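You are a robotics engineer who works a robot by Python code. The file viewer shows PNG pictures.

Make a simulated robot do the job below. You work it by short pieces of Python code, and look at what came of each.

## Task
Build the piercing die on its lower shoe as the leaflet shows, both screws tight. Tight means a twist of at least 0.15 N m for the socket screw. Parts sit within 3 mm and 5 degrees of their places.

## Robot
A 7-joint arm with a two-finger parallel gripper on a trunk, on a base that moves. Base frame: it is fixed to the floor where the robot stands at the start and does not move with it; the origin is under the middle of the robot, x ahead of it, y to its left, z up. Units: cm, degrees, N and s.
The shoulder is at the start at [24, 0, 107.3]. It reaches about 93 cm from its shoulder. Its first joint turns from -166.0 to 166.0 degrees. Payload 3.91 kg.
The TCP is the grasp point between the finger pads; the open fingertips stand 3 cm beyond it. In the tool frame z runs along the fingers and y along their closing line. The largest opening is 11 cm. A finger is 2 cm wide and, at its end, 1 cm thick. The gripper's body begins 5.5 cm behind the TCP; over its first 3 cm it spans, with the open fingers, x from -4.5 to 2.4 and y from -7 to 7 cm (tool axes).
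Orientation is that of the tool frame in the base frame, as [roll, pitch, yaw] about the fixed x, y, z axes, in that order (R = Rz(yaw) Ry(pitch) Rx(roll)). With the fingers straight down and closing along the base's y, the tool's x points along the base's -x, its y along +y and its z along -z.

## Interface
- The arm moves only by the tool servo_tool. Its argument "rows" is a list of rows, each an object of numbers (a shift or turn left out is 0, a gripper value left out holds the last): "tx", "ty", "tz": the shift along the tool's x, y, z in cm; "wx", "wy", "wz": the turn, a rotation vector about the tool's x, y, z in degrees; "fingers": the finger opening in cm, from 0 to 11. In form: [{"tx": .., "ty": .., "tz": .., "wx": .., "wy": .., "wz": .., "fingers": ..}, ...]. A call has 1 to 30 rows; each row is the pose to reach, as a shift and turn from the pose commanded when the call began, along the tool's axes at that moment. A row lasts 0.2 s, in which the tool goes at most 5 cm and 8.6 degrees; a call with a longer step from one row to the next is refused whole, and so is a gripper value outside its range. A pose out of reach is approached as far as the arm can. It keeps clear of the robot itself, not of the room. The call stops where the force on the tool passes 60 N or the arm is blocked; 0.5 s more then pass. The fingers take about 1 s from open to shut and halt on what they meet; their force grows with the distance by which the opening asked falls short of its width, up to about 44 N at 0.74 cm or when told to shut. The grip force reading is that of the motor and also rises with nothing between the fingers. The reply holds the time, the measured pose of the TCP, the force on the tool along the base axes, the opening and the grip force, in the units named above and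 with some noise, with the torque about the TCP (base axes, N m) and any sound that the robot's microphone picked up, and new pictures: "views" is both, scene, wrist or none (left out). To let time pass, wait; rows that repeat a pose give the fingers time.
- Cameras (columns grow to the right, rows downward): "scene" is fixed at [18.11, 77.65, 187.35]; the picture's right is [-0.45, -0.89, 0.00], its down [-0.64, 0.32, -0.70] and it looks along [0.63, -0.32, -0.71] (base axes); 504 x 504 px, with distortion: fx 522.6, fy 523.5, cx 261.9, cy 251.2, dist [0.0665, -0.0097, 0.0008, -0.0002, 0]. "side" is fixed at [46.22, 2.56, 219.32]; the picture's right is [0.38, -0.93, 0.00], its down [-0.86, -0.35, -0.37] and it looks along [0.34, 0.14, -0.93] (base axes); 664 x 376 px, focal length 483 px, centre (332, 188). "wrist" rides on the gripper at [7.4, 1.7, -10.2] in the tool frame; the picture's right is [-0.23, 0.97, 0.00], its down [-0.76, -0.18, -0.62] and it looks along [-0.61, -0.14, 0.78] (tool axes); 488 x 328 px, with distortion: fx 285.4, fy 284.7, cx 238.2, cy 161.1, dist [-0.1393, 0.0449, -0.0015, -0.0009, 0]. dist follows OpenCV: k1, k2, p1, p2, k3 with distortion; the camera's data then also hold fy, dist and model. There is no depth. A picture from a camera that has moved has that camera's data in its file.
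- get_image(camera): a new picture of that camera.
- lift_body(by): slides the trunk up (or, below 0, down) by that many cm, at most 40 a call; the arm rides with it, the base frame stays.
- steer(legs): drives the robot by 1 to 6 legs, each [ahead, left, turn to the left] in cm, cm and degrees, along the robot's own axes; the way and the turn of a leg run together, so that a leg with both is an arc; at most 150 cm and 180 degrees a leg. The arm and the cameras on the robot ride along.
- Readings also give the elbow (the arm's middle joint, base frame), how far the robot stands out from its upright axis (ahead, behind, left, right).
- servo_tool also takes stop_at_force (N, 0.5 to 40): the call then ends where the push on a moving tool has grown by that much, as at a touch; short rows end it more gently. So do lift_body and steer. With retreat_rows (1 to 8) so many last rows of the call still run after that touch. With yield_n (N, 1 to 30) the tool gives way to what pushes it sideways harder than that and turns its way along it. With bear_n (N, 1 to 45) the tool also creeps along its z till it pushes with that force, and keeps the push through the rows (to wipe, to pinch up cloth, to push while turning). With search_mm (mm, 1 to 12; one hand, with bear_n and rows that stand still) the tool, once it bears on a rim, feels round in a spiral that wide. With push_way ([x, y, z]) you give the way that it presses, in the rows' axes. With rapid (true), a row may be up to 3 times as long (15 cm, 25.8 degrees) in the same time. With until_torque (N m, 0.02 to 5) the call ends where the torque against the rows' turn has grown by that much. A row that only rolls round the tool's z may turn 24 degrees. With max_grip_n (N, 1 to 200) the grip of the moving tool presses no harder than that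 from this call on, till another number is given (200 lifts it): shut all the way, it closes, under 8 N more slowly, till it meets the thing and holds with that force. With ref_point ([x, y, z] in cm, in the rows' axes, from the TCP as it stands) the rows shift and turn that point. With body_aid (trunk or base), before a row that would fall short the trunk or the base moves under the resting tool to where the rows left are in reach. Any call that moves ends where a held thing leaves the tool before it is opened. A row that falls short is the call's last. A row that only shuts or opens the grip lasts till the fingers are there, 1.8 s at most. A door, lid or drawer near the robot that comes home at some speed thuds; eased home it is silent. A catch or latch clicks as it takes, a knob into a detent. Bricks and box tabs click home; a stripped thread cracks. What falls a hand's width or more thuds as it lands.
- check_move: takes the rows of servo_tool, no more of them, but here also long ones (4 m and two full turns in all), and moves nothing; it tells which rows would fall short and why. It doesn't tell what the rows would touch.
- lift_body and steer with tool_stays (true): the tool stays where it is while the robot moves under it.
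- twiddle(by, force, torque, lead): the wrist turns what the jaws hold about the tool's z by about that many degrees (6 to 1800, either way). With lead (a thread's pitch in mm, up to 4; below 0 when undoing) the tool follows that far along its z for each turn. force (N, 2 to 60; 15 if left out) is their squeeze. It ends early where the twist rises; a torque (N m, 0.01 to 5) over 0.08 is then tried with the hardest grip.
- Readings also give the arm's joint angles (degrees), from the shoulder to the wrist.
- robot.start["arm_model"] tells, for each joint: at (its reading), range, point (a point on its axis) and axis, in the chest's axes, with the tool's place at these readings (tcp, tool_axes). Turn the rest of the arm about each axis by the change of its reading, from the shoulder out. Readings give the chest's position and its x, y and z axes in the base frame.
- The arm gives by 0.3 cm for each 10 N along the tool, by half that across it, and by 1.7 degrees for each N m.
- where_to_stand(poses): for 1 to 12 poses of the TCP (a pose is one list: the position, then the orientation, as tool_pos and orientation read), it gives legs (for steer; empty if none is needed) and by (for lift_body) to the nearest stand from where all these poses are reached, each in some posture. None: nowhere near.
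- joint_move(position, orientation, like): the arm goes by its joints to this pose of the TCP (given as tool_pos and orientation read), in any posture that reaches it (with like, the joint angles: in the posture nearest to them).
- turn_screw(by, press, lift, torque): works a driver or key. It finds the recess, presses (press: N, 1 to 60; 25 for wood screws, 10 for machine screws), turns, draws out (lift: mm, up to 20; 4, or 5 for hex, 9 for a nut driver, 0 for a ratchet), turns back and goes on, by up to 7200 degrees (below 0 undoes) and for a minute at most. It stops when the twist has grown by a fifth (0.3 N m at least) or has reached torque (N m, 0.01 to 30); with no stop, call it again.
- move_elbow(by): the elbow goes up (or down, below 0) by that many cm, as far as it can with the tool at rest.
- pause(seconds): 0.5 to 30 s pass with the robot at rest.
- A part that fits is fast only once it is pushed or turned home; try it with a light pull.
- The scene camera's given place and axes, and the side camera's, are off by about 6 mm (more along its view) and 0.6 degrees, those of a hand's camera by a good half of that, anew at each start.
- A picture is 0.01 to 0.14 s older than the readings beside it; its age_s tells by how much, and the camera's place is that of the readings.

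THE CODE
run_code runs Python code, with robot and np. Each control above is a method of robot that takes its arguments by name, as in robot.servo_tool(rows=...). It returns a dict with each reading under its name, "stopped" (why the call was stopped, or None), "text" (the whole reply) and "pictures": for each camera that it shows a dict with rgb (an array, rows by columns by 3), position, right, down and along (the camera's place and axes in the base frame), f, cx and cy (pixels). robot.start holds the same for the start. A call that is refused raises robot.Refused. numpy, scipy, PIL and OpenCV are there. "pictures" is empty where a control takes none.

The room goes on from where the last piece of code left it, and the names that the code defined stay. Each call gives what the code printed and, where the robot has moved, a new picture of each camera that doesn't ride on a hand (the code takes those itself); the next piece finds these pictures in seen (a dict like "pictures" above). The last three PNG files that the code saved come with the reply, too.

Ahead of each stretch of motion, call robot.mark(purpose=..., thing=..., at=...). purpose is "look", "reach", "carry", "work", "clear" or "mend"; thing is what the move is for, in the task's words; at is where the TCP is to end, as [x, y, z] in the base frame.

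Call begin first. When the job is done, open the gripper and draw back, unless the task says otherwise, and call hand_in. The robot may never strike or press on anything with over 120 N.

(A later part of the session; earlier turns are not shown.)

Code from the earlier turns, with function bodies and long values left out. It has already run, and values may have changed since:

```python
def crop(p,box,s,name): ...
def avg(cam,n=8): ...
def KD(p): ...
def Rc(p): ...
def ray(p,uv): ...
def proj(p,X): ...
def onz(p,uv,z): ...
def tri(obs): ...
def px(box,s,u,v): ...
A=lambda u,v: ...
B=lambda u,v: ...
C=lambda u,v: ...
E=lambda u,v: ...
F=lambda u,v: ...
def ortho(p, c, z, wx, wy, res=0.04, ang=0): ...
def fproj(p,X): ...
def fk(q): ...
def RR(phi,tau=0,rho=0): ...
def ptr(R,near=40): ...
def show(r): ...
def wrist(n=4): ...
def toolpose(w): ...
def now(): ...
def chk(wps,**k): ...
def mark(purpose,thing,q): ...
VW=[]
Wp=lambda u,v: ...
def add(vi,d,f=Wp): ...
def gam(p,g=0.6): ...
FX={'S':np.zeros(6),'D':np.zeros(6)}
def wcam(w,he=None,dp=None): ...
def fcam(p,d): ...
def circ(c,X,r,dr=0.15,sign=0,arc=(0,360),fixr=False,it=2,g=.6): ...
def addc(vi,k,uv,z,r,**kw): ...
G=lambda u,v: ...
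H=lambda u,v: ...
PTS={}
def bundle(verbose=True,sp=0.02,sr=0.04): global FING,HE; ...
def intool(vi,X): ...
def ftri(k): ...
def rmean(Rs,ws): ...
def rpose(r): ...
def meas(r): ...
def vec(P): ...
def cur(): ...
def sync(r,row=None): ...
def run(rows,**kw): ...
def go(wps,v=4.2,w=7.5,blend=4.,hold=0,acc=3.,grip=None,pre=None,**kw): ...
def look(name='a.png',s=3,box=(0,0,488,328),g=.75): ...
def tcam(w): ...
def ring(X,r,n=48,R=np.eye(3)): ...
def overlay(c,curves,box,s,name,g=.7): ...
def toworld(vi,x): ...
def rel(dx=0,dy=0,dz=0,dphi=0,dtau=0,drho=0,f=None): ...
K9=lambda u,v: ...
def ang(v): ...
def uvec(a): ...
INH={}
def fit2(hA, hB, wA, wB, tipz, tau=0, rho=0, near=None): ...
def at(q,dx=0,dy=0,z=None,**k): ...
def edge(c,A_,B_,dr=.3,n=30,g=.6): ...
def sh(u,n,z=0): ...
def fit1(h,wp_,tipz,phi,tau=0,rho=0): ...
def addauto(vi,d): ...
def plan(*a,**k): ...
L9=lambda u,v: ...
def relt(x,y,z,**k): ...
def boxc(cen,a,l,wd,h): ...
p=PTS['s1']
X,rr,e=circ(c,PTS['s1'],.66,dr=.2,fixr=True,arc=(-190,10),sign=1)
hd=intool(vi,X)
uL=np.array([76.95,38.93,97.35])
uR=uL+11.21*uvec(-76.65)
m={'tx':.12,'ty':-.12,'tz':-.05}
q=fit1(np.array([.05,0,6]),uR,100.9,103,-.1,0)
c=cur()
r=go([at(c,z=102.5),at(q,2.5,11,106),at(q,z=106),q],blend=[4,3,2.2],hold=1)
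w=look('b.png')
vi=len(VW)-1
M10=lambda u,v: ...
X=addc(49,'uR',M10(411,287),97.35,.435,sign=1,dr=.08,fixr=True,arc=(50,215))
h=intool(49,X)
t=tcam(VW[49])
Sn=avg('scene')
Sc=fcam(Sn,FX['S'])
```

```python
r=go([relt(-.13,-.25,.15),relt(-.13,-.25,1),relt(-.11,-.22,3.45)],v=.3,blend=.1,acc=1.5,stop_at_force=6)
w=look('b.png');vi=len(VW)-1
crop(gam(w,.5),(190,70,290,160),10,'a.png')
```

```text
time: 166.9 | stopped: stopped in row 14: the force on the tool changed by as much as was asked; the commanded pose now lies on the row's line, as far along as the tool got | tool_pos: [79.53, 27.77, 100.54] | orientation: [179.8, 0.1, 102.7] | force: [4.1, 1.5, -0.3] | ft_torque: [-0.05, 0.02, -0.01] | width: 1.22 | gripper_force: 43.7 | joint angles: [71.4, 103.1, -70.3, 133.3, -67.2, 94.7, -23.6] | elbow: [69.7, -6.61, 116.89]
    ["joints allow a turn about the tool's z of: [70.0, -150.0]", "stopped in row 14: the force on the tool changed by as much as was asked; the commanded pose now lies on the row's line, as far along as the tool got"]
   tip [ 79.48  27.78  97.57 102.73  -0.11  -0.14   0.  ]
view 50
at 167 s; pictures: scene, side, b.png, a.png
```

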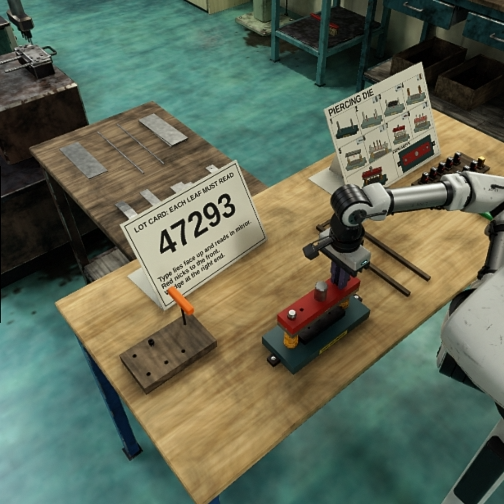

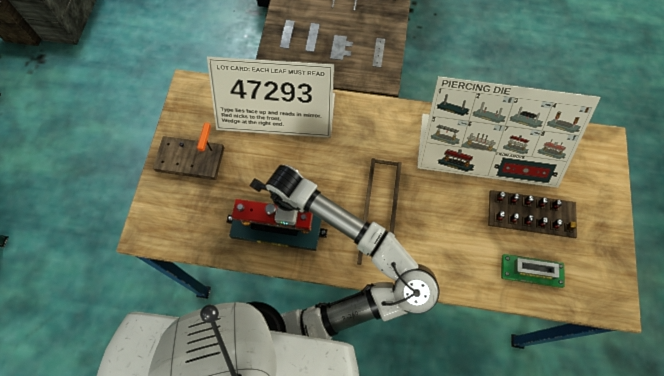

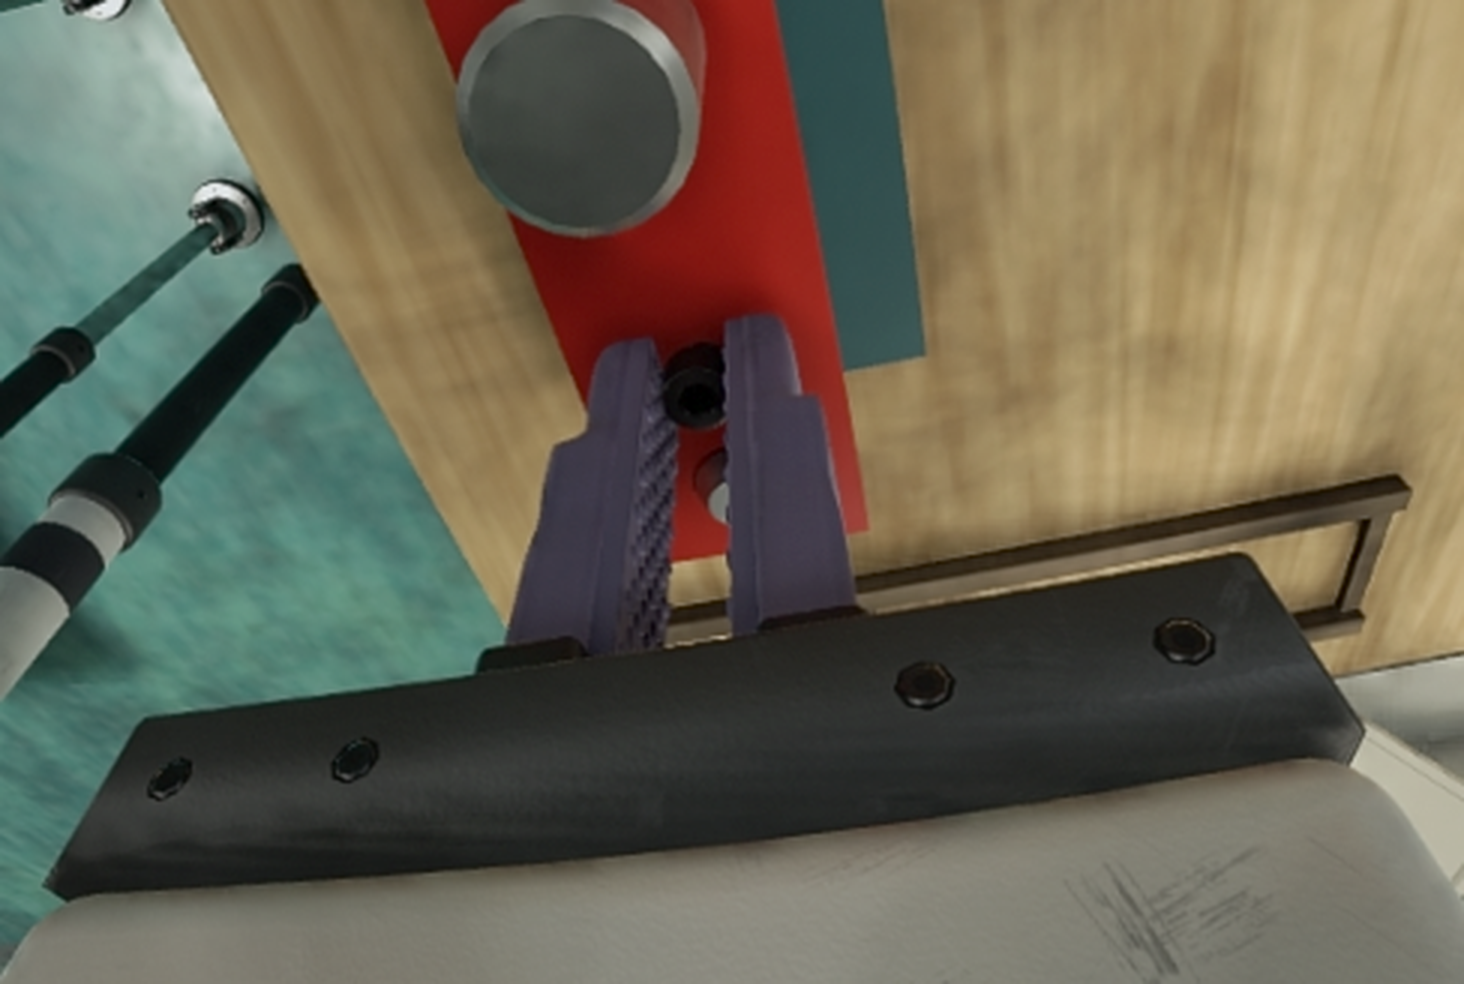

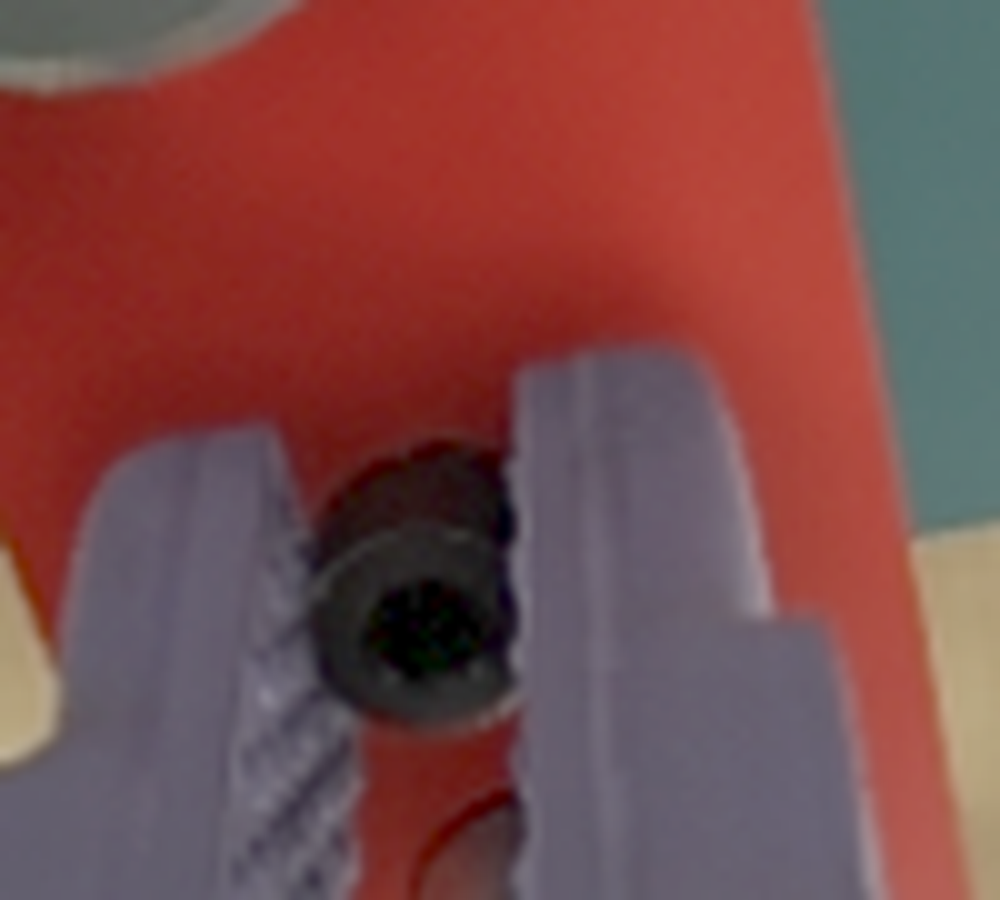

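```python
c=cur();mark('clear','socket screw',c)
run([{'fingers':2.5}])
w=look('b.png',box=(170,70,310,190),s=7,g=.5);vi=len(VW)-1
addc(vi,'scR',toworld(vi,[.05,.03,2.15]),0,.66,dr=.15,fixr=True,arc=(-190,10),sign=1)
q=np.array([90.03,70.2,88.35,103,0,0,2.5]);mark('reach','second socket screw',q)
c=cur()
r=go([at(c,z=105.5),at(q,z=102),q],blend=[2.2,3.5],hold=1)
w=look();vi=len(VW)-1;c=wcam(w)
X,rr,e=circ(c,[90.05,70.1,88.97],.66,dr=.2,fixr=True,arc=(-190,10),sign=1);hd=intool(vi,X);print(X,e,hd)
overlay(c,[ring(X,.65),ring(X-[0,0,.8],.65),ring(X*[1,1,0]+[0,0,87.4],.4)],(195,85,275,160),10,'c.png',g=.5)
```

```text
time: 168.5 | stopped: None | tool_pos: [79.56, 27.78, 100.53] | orientation: [-179.9, 0.0, 102.8] | force: [0.0, -0.6, 0.2] | ft_torque: [-0.01, 0.0, -0.01] | width: 2.5 | gripper_force: 0.0 | joint angles: [71.3, 103.1, -70.5, 133.1, -67.2, 94.8, -23.8] | elbow: [69.86, -6.51, 116.71]
    ['mean force: [0.67, 0.35, -0.06]', "joints allow a turn about the tool's z of: [70.0, -150.0]"]
   meas-cmd [ 0.09  0.05 -0.  ] [0.07 0.2  0.08] read-cam [-0.01 -0.11 -0.08]
   tip [ 79.53  27.82  97.57 102.79  -0.02   0.01   2.5 ]
view 51
51 scR [79.54 27.93 98.42] r 0.660 e 0.022 moved [-0.01  0.06]
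time: 172.6 | stopped: None | tool_pos: [89.79, 70.38, 91.19] | orientation: [-179.9, -0.1, 103.2] | force: [0.6, -0.2, 0.9] | ft_torque: [-0.04, -0.02, 0.01] | width: 2.5 | gripper_force: 0.0 | joint angles: [-4.0, 98.5, -96.7, 63.8, -79.3, 87.7, -22.2] | elbow: [81.04, 35.35, 112.35]
    ["joints allow a turn about the tool's z of: [200.0, -150.0]"]
   meas-cmd [-0.33  0.11 -0.14] [0.01 0.17 0.23] read-cam [ 0.18  0.14 -0.05]
   tip [ 89.81  70.27  88.26 103.18   0.04   0.13   2.5 ]
view 52
[90.22 70.06 88.97] 0.010373007170766002 [-0.3   0.35  2.29]
at 173 s; pictures: scene, side, b.png, a.png, c.png
```

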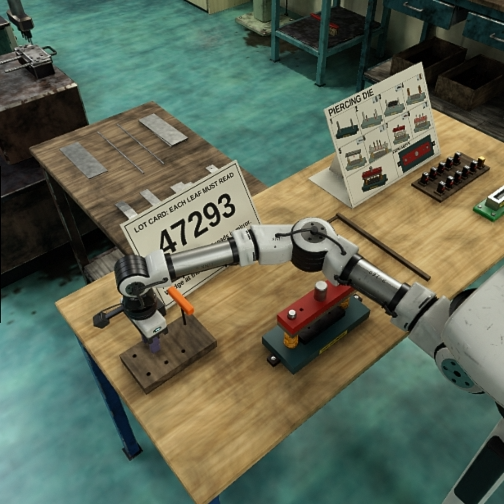

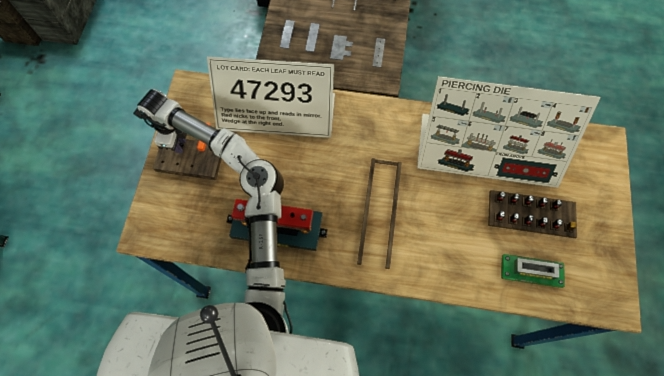

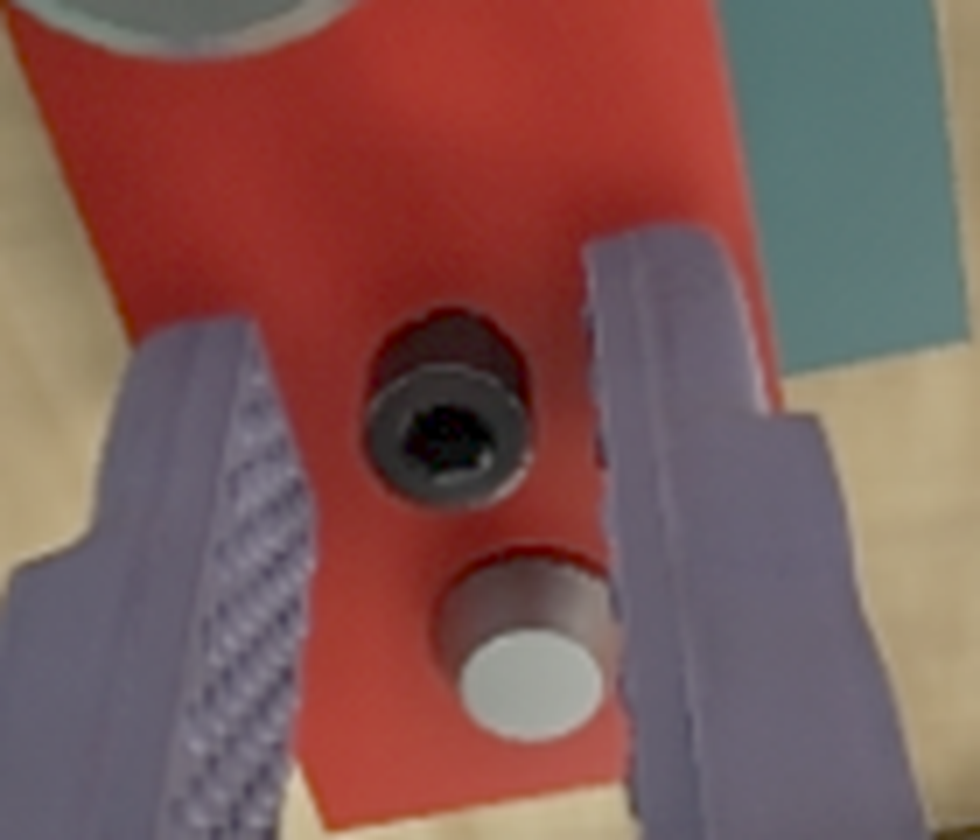

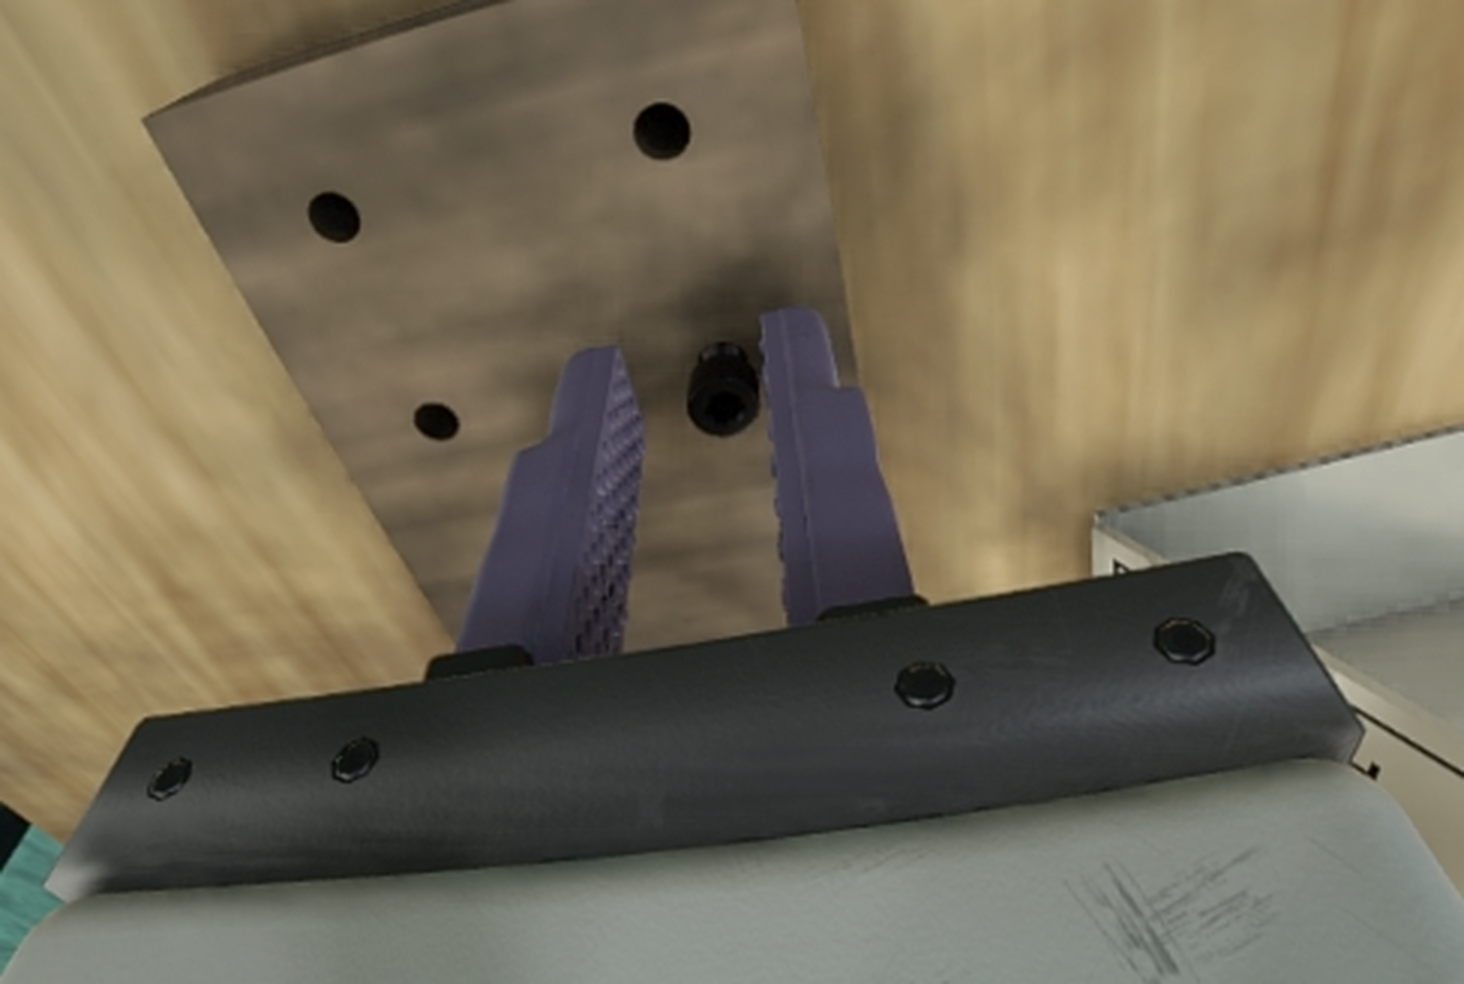

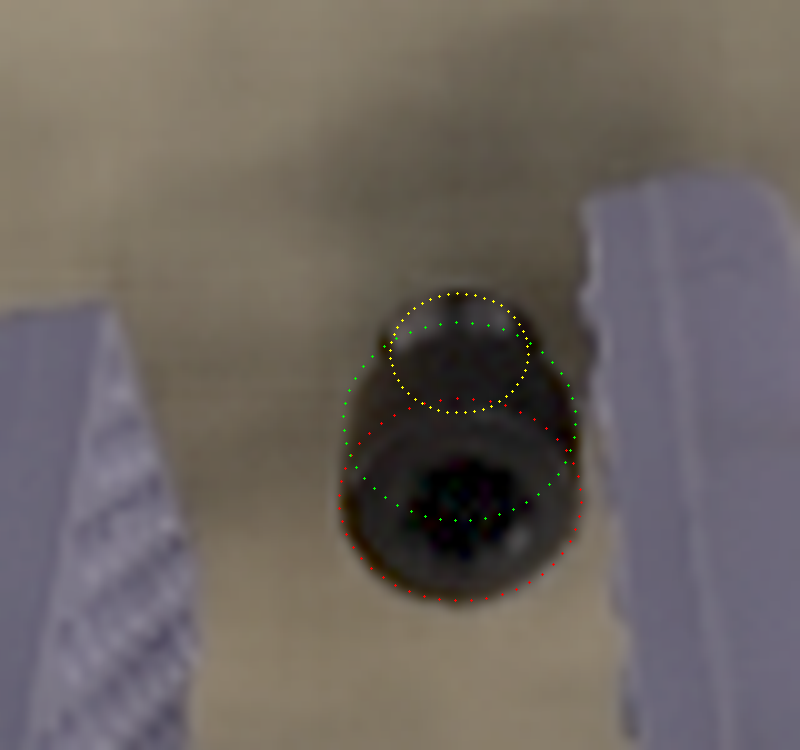

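```python
addc(51,'pilR',px((170,70),7,531,686),98.03,.6,dr=.08,sign=-1);add(51,{'shoeBR':(968,343)},lambda u,v:px((170,70),7,u,v))
add(49,{'shoeBR':(902,314)})
m={'tx':-.3,'ty':.33,'tz':.08}
r=run([m,m,dict(m,fingers=0)]);assert 1.0<r['width']<1.35
w=look('c.png',box=(190,70,290,160),s=8,g=.5)
q=fit1(np.array([.0,0,6]),uL,100.8,103,0,0);c=cur();mark('carry','second socket screw',at(q,z=97.6))
r=go([at(c,z=103),at(q,z=104.5),q],blend=[3.5,2],hold=1)
w=look('b.png');vi=len(VW)-1
crop(gam(w,.5),(190,70,290,160),10,'a.png')
```

```text
51 pilR [80.24 25.08 98.03] r 0.609 e 0.004 moved [ 0.   -0.01]
time: 173.8 | stopped: None | tool_pos: [90.14, 70.03, 91.22] | orientation: [-179.9, -0.2, 103.2] | force: [1.0, 0.0, 0.7] | ft_torque: [0.02, -0.02, 0.01] | width: 1.22 | gripper_force: 43.8 | joint angles: [-3.7, 98.5, -96.7, 63.4, -79.2, 87.7, -22.7] | elbow: [80.56, 34.8, 112.14]
    ['mean force: [0.23, -0.17, 0.12]', "joints allow a turn about the tool's z of: [200.0, -150.0]"]
   meas-cmd [-0.21  0.02 -0.02] [0.07 0.07 0.17] read-cam [ 0.03 -0.    0.02]
   tip [ 90.19  70.03  88.22 103.18   0.08   0.07   0.  ]
view 53
time: 177.2 | stopped: None | tool_pos: [76.73, 38.99, 103.77] | orientation: [-179.9, -0.1, 103.2] | force: [0.0, -0.1, 0.0] | ft_torque: [-0.01, -0.02, 0.01] | width: 1.22 | gripper_force: 43.5 | joint angles: [51.2, 108.3, -69.0, 127.7, -62.7, 94.3, -8.2] | elbow: [76.95, 3.12, 120.01]
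    ["joints allow a turn about the tool's z of: [180.0, -170.0]"]
   meas-cmd [-0.28  0.11  0.04] [0.09 0.15 0.23] read-cam [ 0.11 -0.09 -0.14]
   tip [ 76.76  39.   100.82 103.18   0.1    0.1    0.  ]
view 54
at 177 s; pictures: scene, side, c.png, b.png, a.png
```

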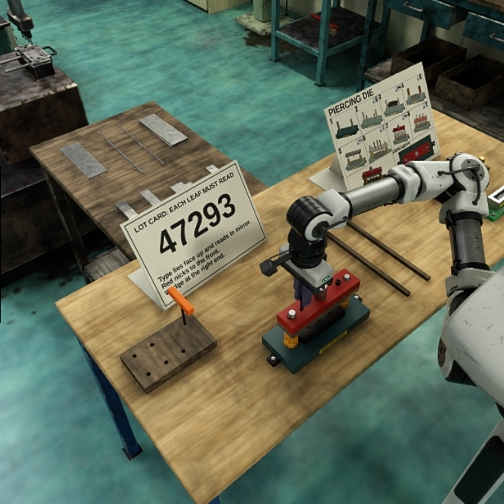

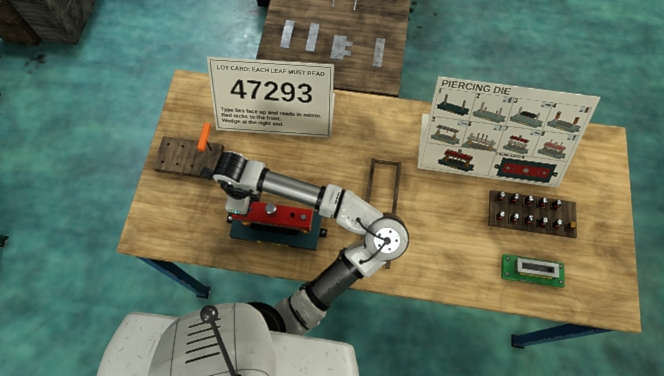

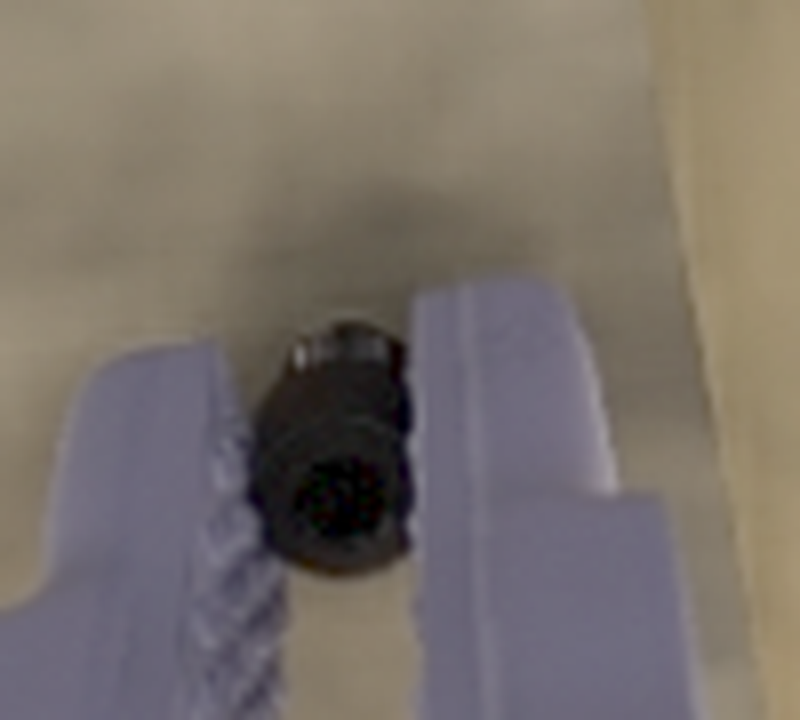

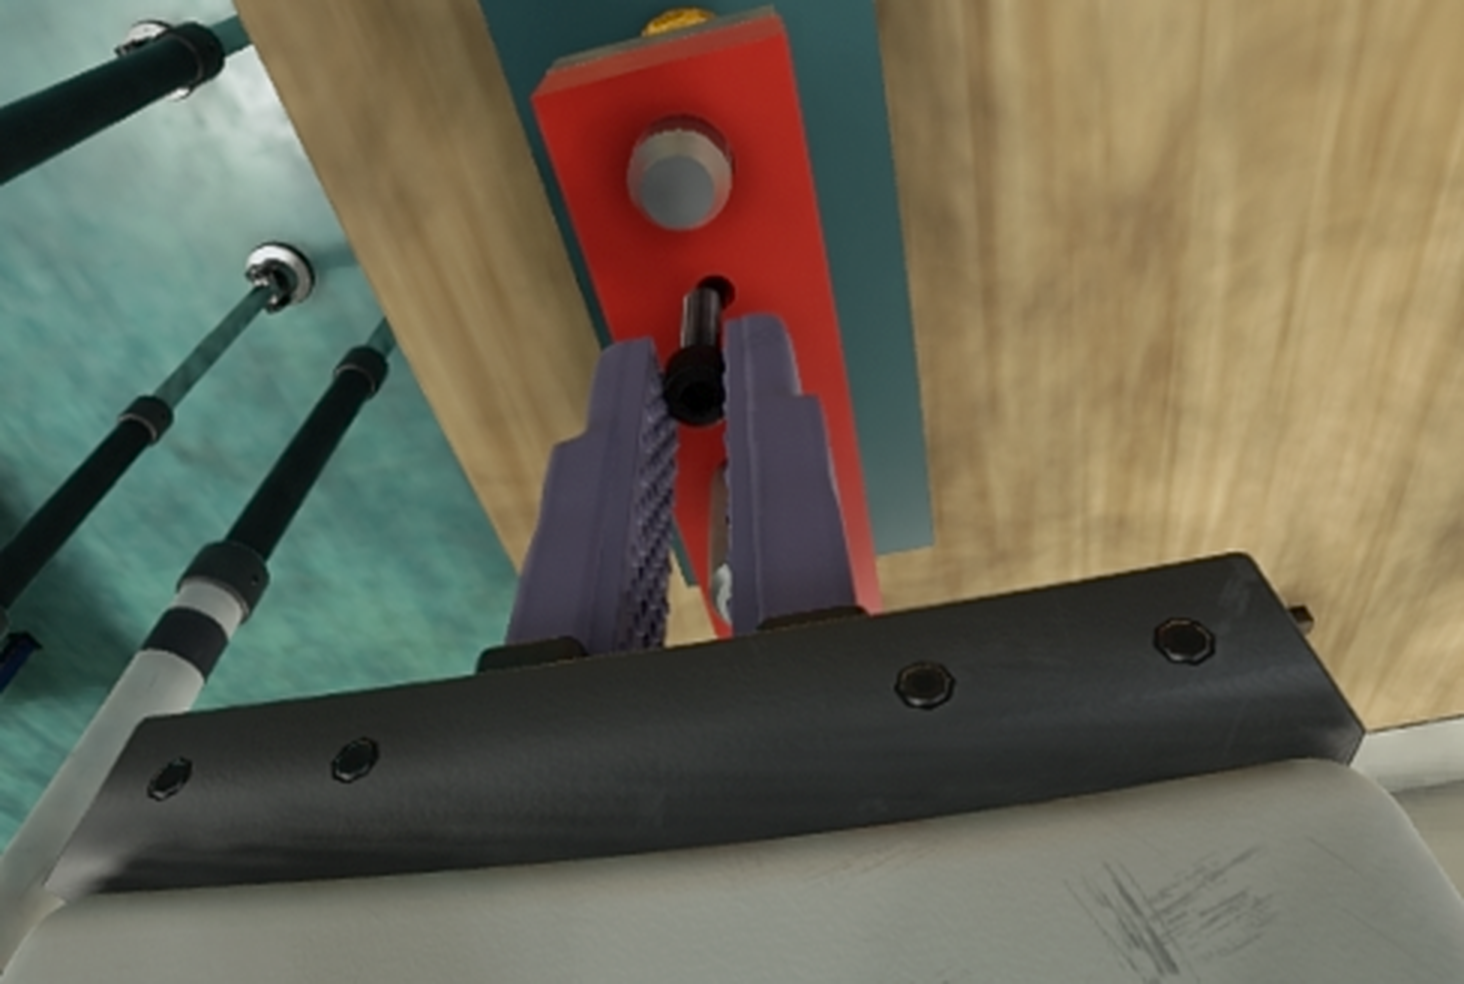

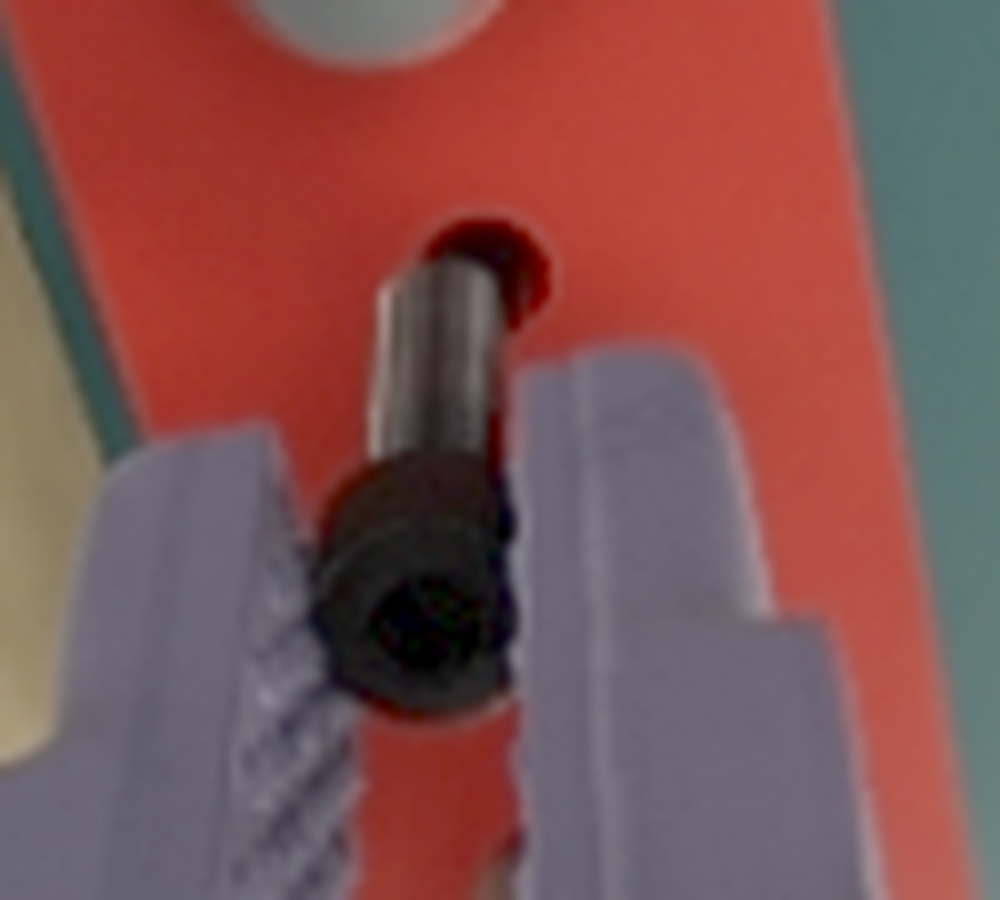

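```python
X=addc(54,'uL',M10(486,275),97.35,.435,sign=1,dr=.08,fixr=True,arc=(-50,140));h=intool(54,X);print(h)
addauto(54,{'pilL':(677,192)});add(54,{'shoeBR':(933,545)})
tp=onz(tcam(VW[54]),M10(442,309),5.85);e=(h-tp)*.9;print(tp,e)
r=go([relt(e[0],e[1],.15),relt(e[0],e[1],1),relt(e[0],e[1],3.5)],v=.3,blend=.1,acc=1.5,stop_at_force=6)
w=look('b.png');vi=len(VW)-1
crop(gam(w,.5),(190,70,290,160),10,'a.png')
```

```text
54 uL [77.01 38.96 97.35] r 0.435 e 0.004 moved [-0.02 -0.03]
[-0.1   0.24  6.47]
54 pilL [76.31 41.71 98.73] r 0.700 e 0.010 moved [-0. -0.]
[0.05 0.01 5.85] [-0.14  0.21  0.56]
time: 180.5 | stopped: stopped in row 14: the force on the tool changed by as much as was asked; the commanded pose now lies on the row's line, as far along as the tool got | tool_pos: [76.99, 38.89, 100.54] | orientation: [-179.8, -0.1, 103.2] | force: [-0.8, -1.7, 1.3] | ft_torque: [-0.08, 0.04, 0.01] | width: 1.22 | gripper_force: 43.8 | joint angles: [51.4, 106.3, -73.1, 129.8, -66.6, 91.9, -7.8] | elbow: [77.03, 2.78, 118.6]
    ["joints allow a turn about the tool's z of: [180.0, -170.0]", "stopped in row 14: the force on the tool changed by as much as was asked; the commanded pose now lies on the row's line, as far along as the tool got"]
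   tip [ 76.97  38.88  97.7  103.21   0.09   0.26   0.  ]
view 55
at 180 s; pictures: scene, side, b.png, a.png
```

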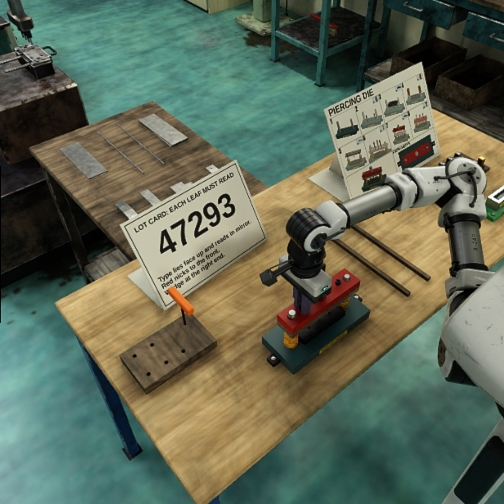

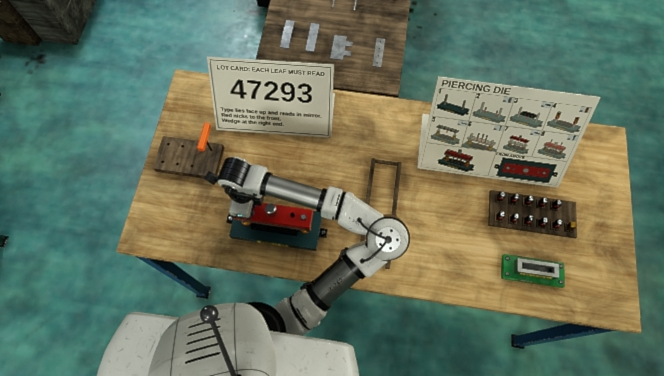

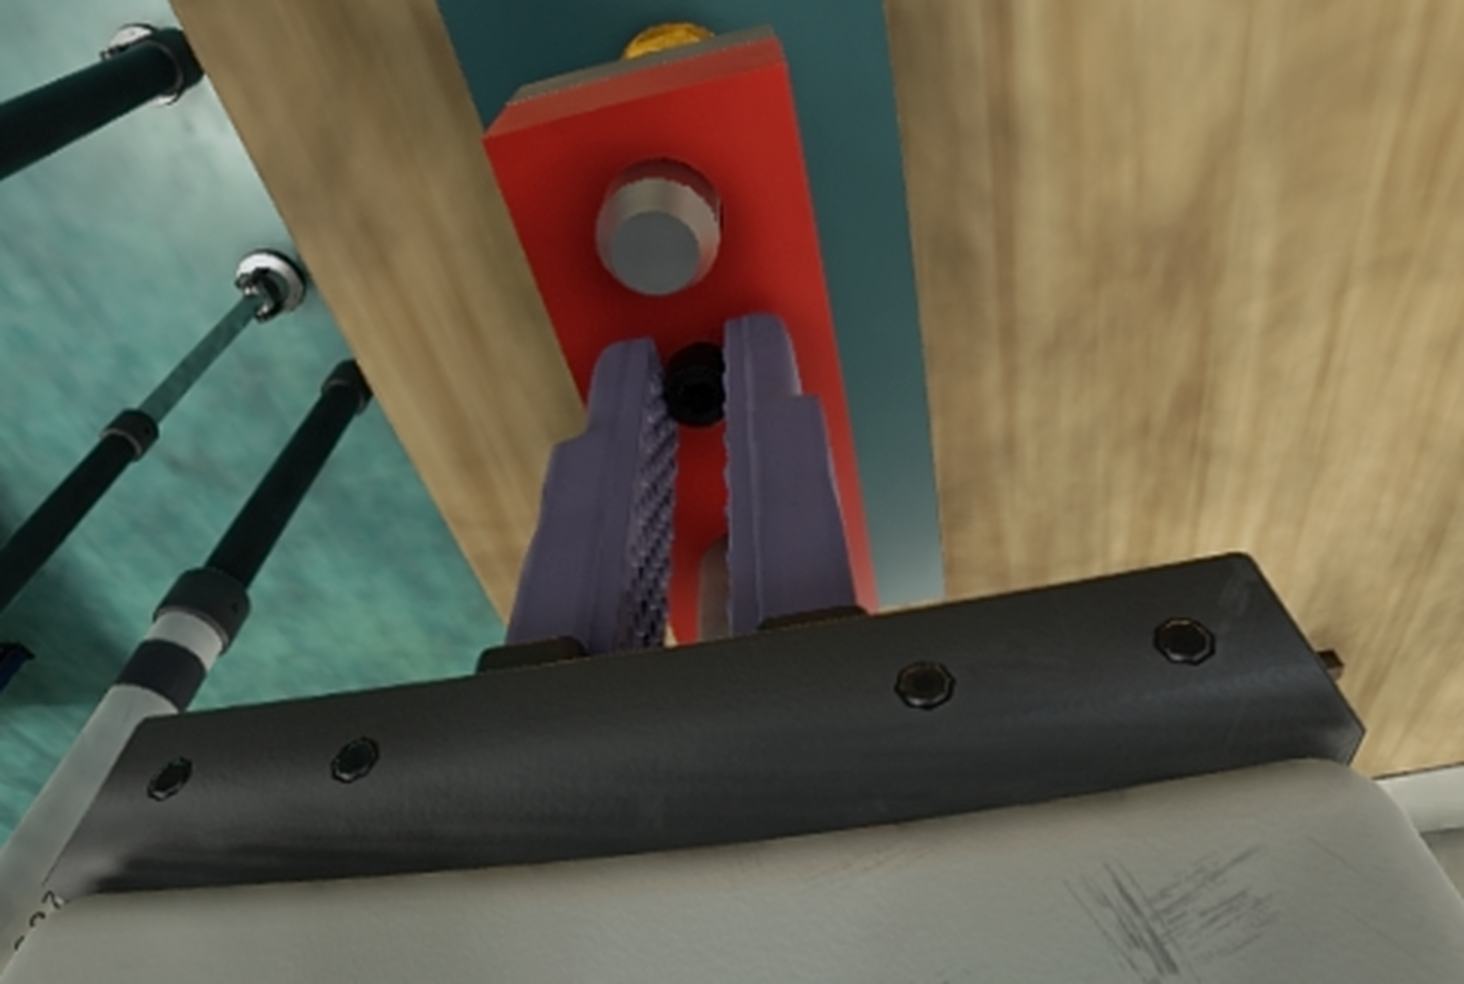

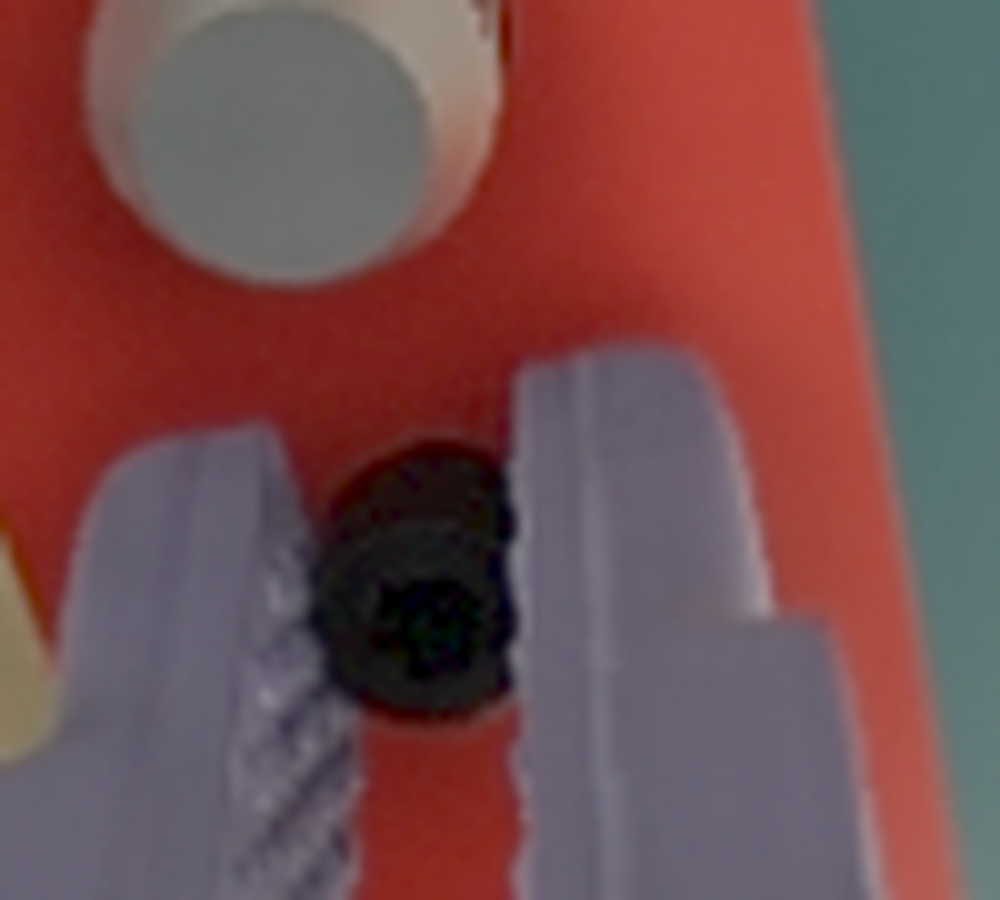

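```python
c=cur();mark('clear','second socket screw',c)
run([{'fingers':2.5}])
w=look('b.png',box=(170,50,310,170),s=7,g=.5);vi=len(VW)-1
addc(vi,'scL',toworld(vi,[.05,.0,2.2]),0,.66,dr=.15,fixr=True,arc=(-190,10),sign=1);addauto(vi,{'pilL':None})
q=np.array([92.2,61.42,98.3,193.5,0,0,3.5]);mark('reach','hex key',at(q,z=93.3))
c=cur();wp=[at(c,z=104,phi=106),at(q,z=103),q]
rows,Q=plan(wp,blend=[2.5,2]);t=robot.check_move(rows=rows)['text'];print(t);assert 'every row' in t
r=go(wp,blend=[2.5,2],hold=1)
w=look()
```

```text
time: 181.2 | stopped: None | tool_pos: [77.13, 38.97, 100.7] | orientation: [-179.8, -0.1, 103.2] | force: [0.6, 0.2, 0.6] | ft_torque: [-0.01, 0.0, 0.04] | width: 2.48 | gripper_force: 0.0 | joint angles: [51.2, 106.3, -73.2, 129.7, -66.6, 91.9, -7.8] | elbow: [77.49, 2.78, 118.58]
    ['mean force: [-0.53, -0.94, 0.26]', "joints allow a turn about the tool's z of: [180.0, -170.0]"]
   meas-cmd [0.1  0.02 0.01] [-0.02 -0.06 -0.01] read-cam [ 0.09  0.14 -0.03]
   tip [ 77.04  38.89  97.71 103.2    0.06   0.22   2.5 ]
view 56
56 scL [76.98 38.83 98.51] r 0.660 e 0.014 moved [-0.05 -0.11]
56 pilL [76.32 41.59 98.73] r 0.703 e 0.009 moved [-0.02 -0.1 ]
every row is in reach
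time: 185.1 | stopped: None | tool_pos: [92.24, 61.26, 101.4] | orientation: [179.7, 0.1, -166.8] | force: [-0.3, 0.2, -0.1] | ft_torque: [-0.04, -0.03, -0.03] | width: 3.41 | gripper_force: 0.0 | joint angles: [9.5, 100.7, -81.8, 74.0, -81.8, 100.5, -113.1] | elbow: [82.6, 26.88, 114.6]
    ["joints allow a turn about the tool's z of: [290.0, -50.0]"]
   meas-cmd [ 0.06 -0.16  0.15] [ 0.25 -0.08 -0.31] read-cam [-0.04  0.01 -0.1 ]
   tip [ 92.24  61.32  98.4  193.25  -0.11  -0.18   3.5 ]
view 57
at 185 s; pictures: scene, side, b.png, a.png
```

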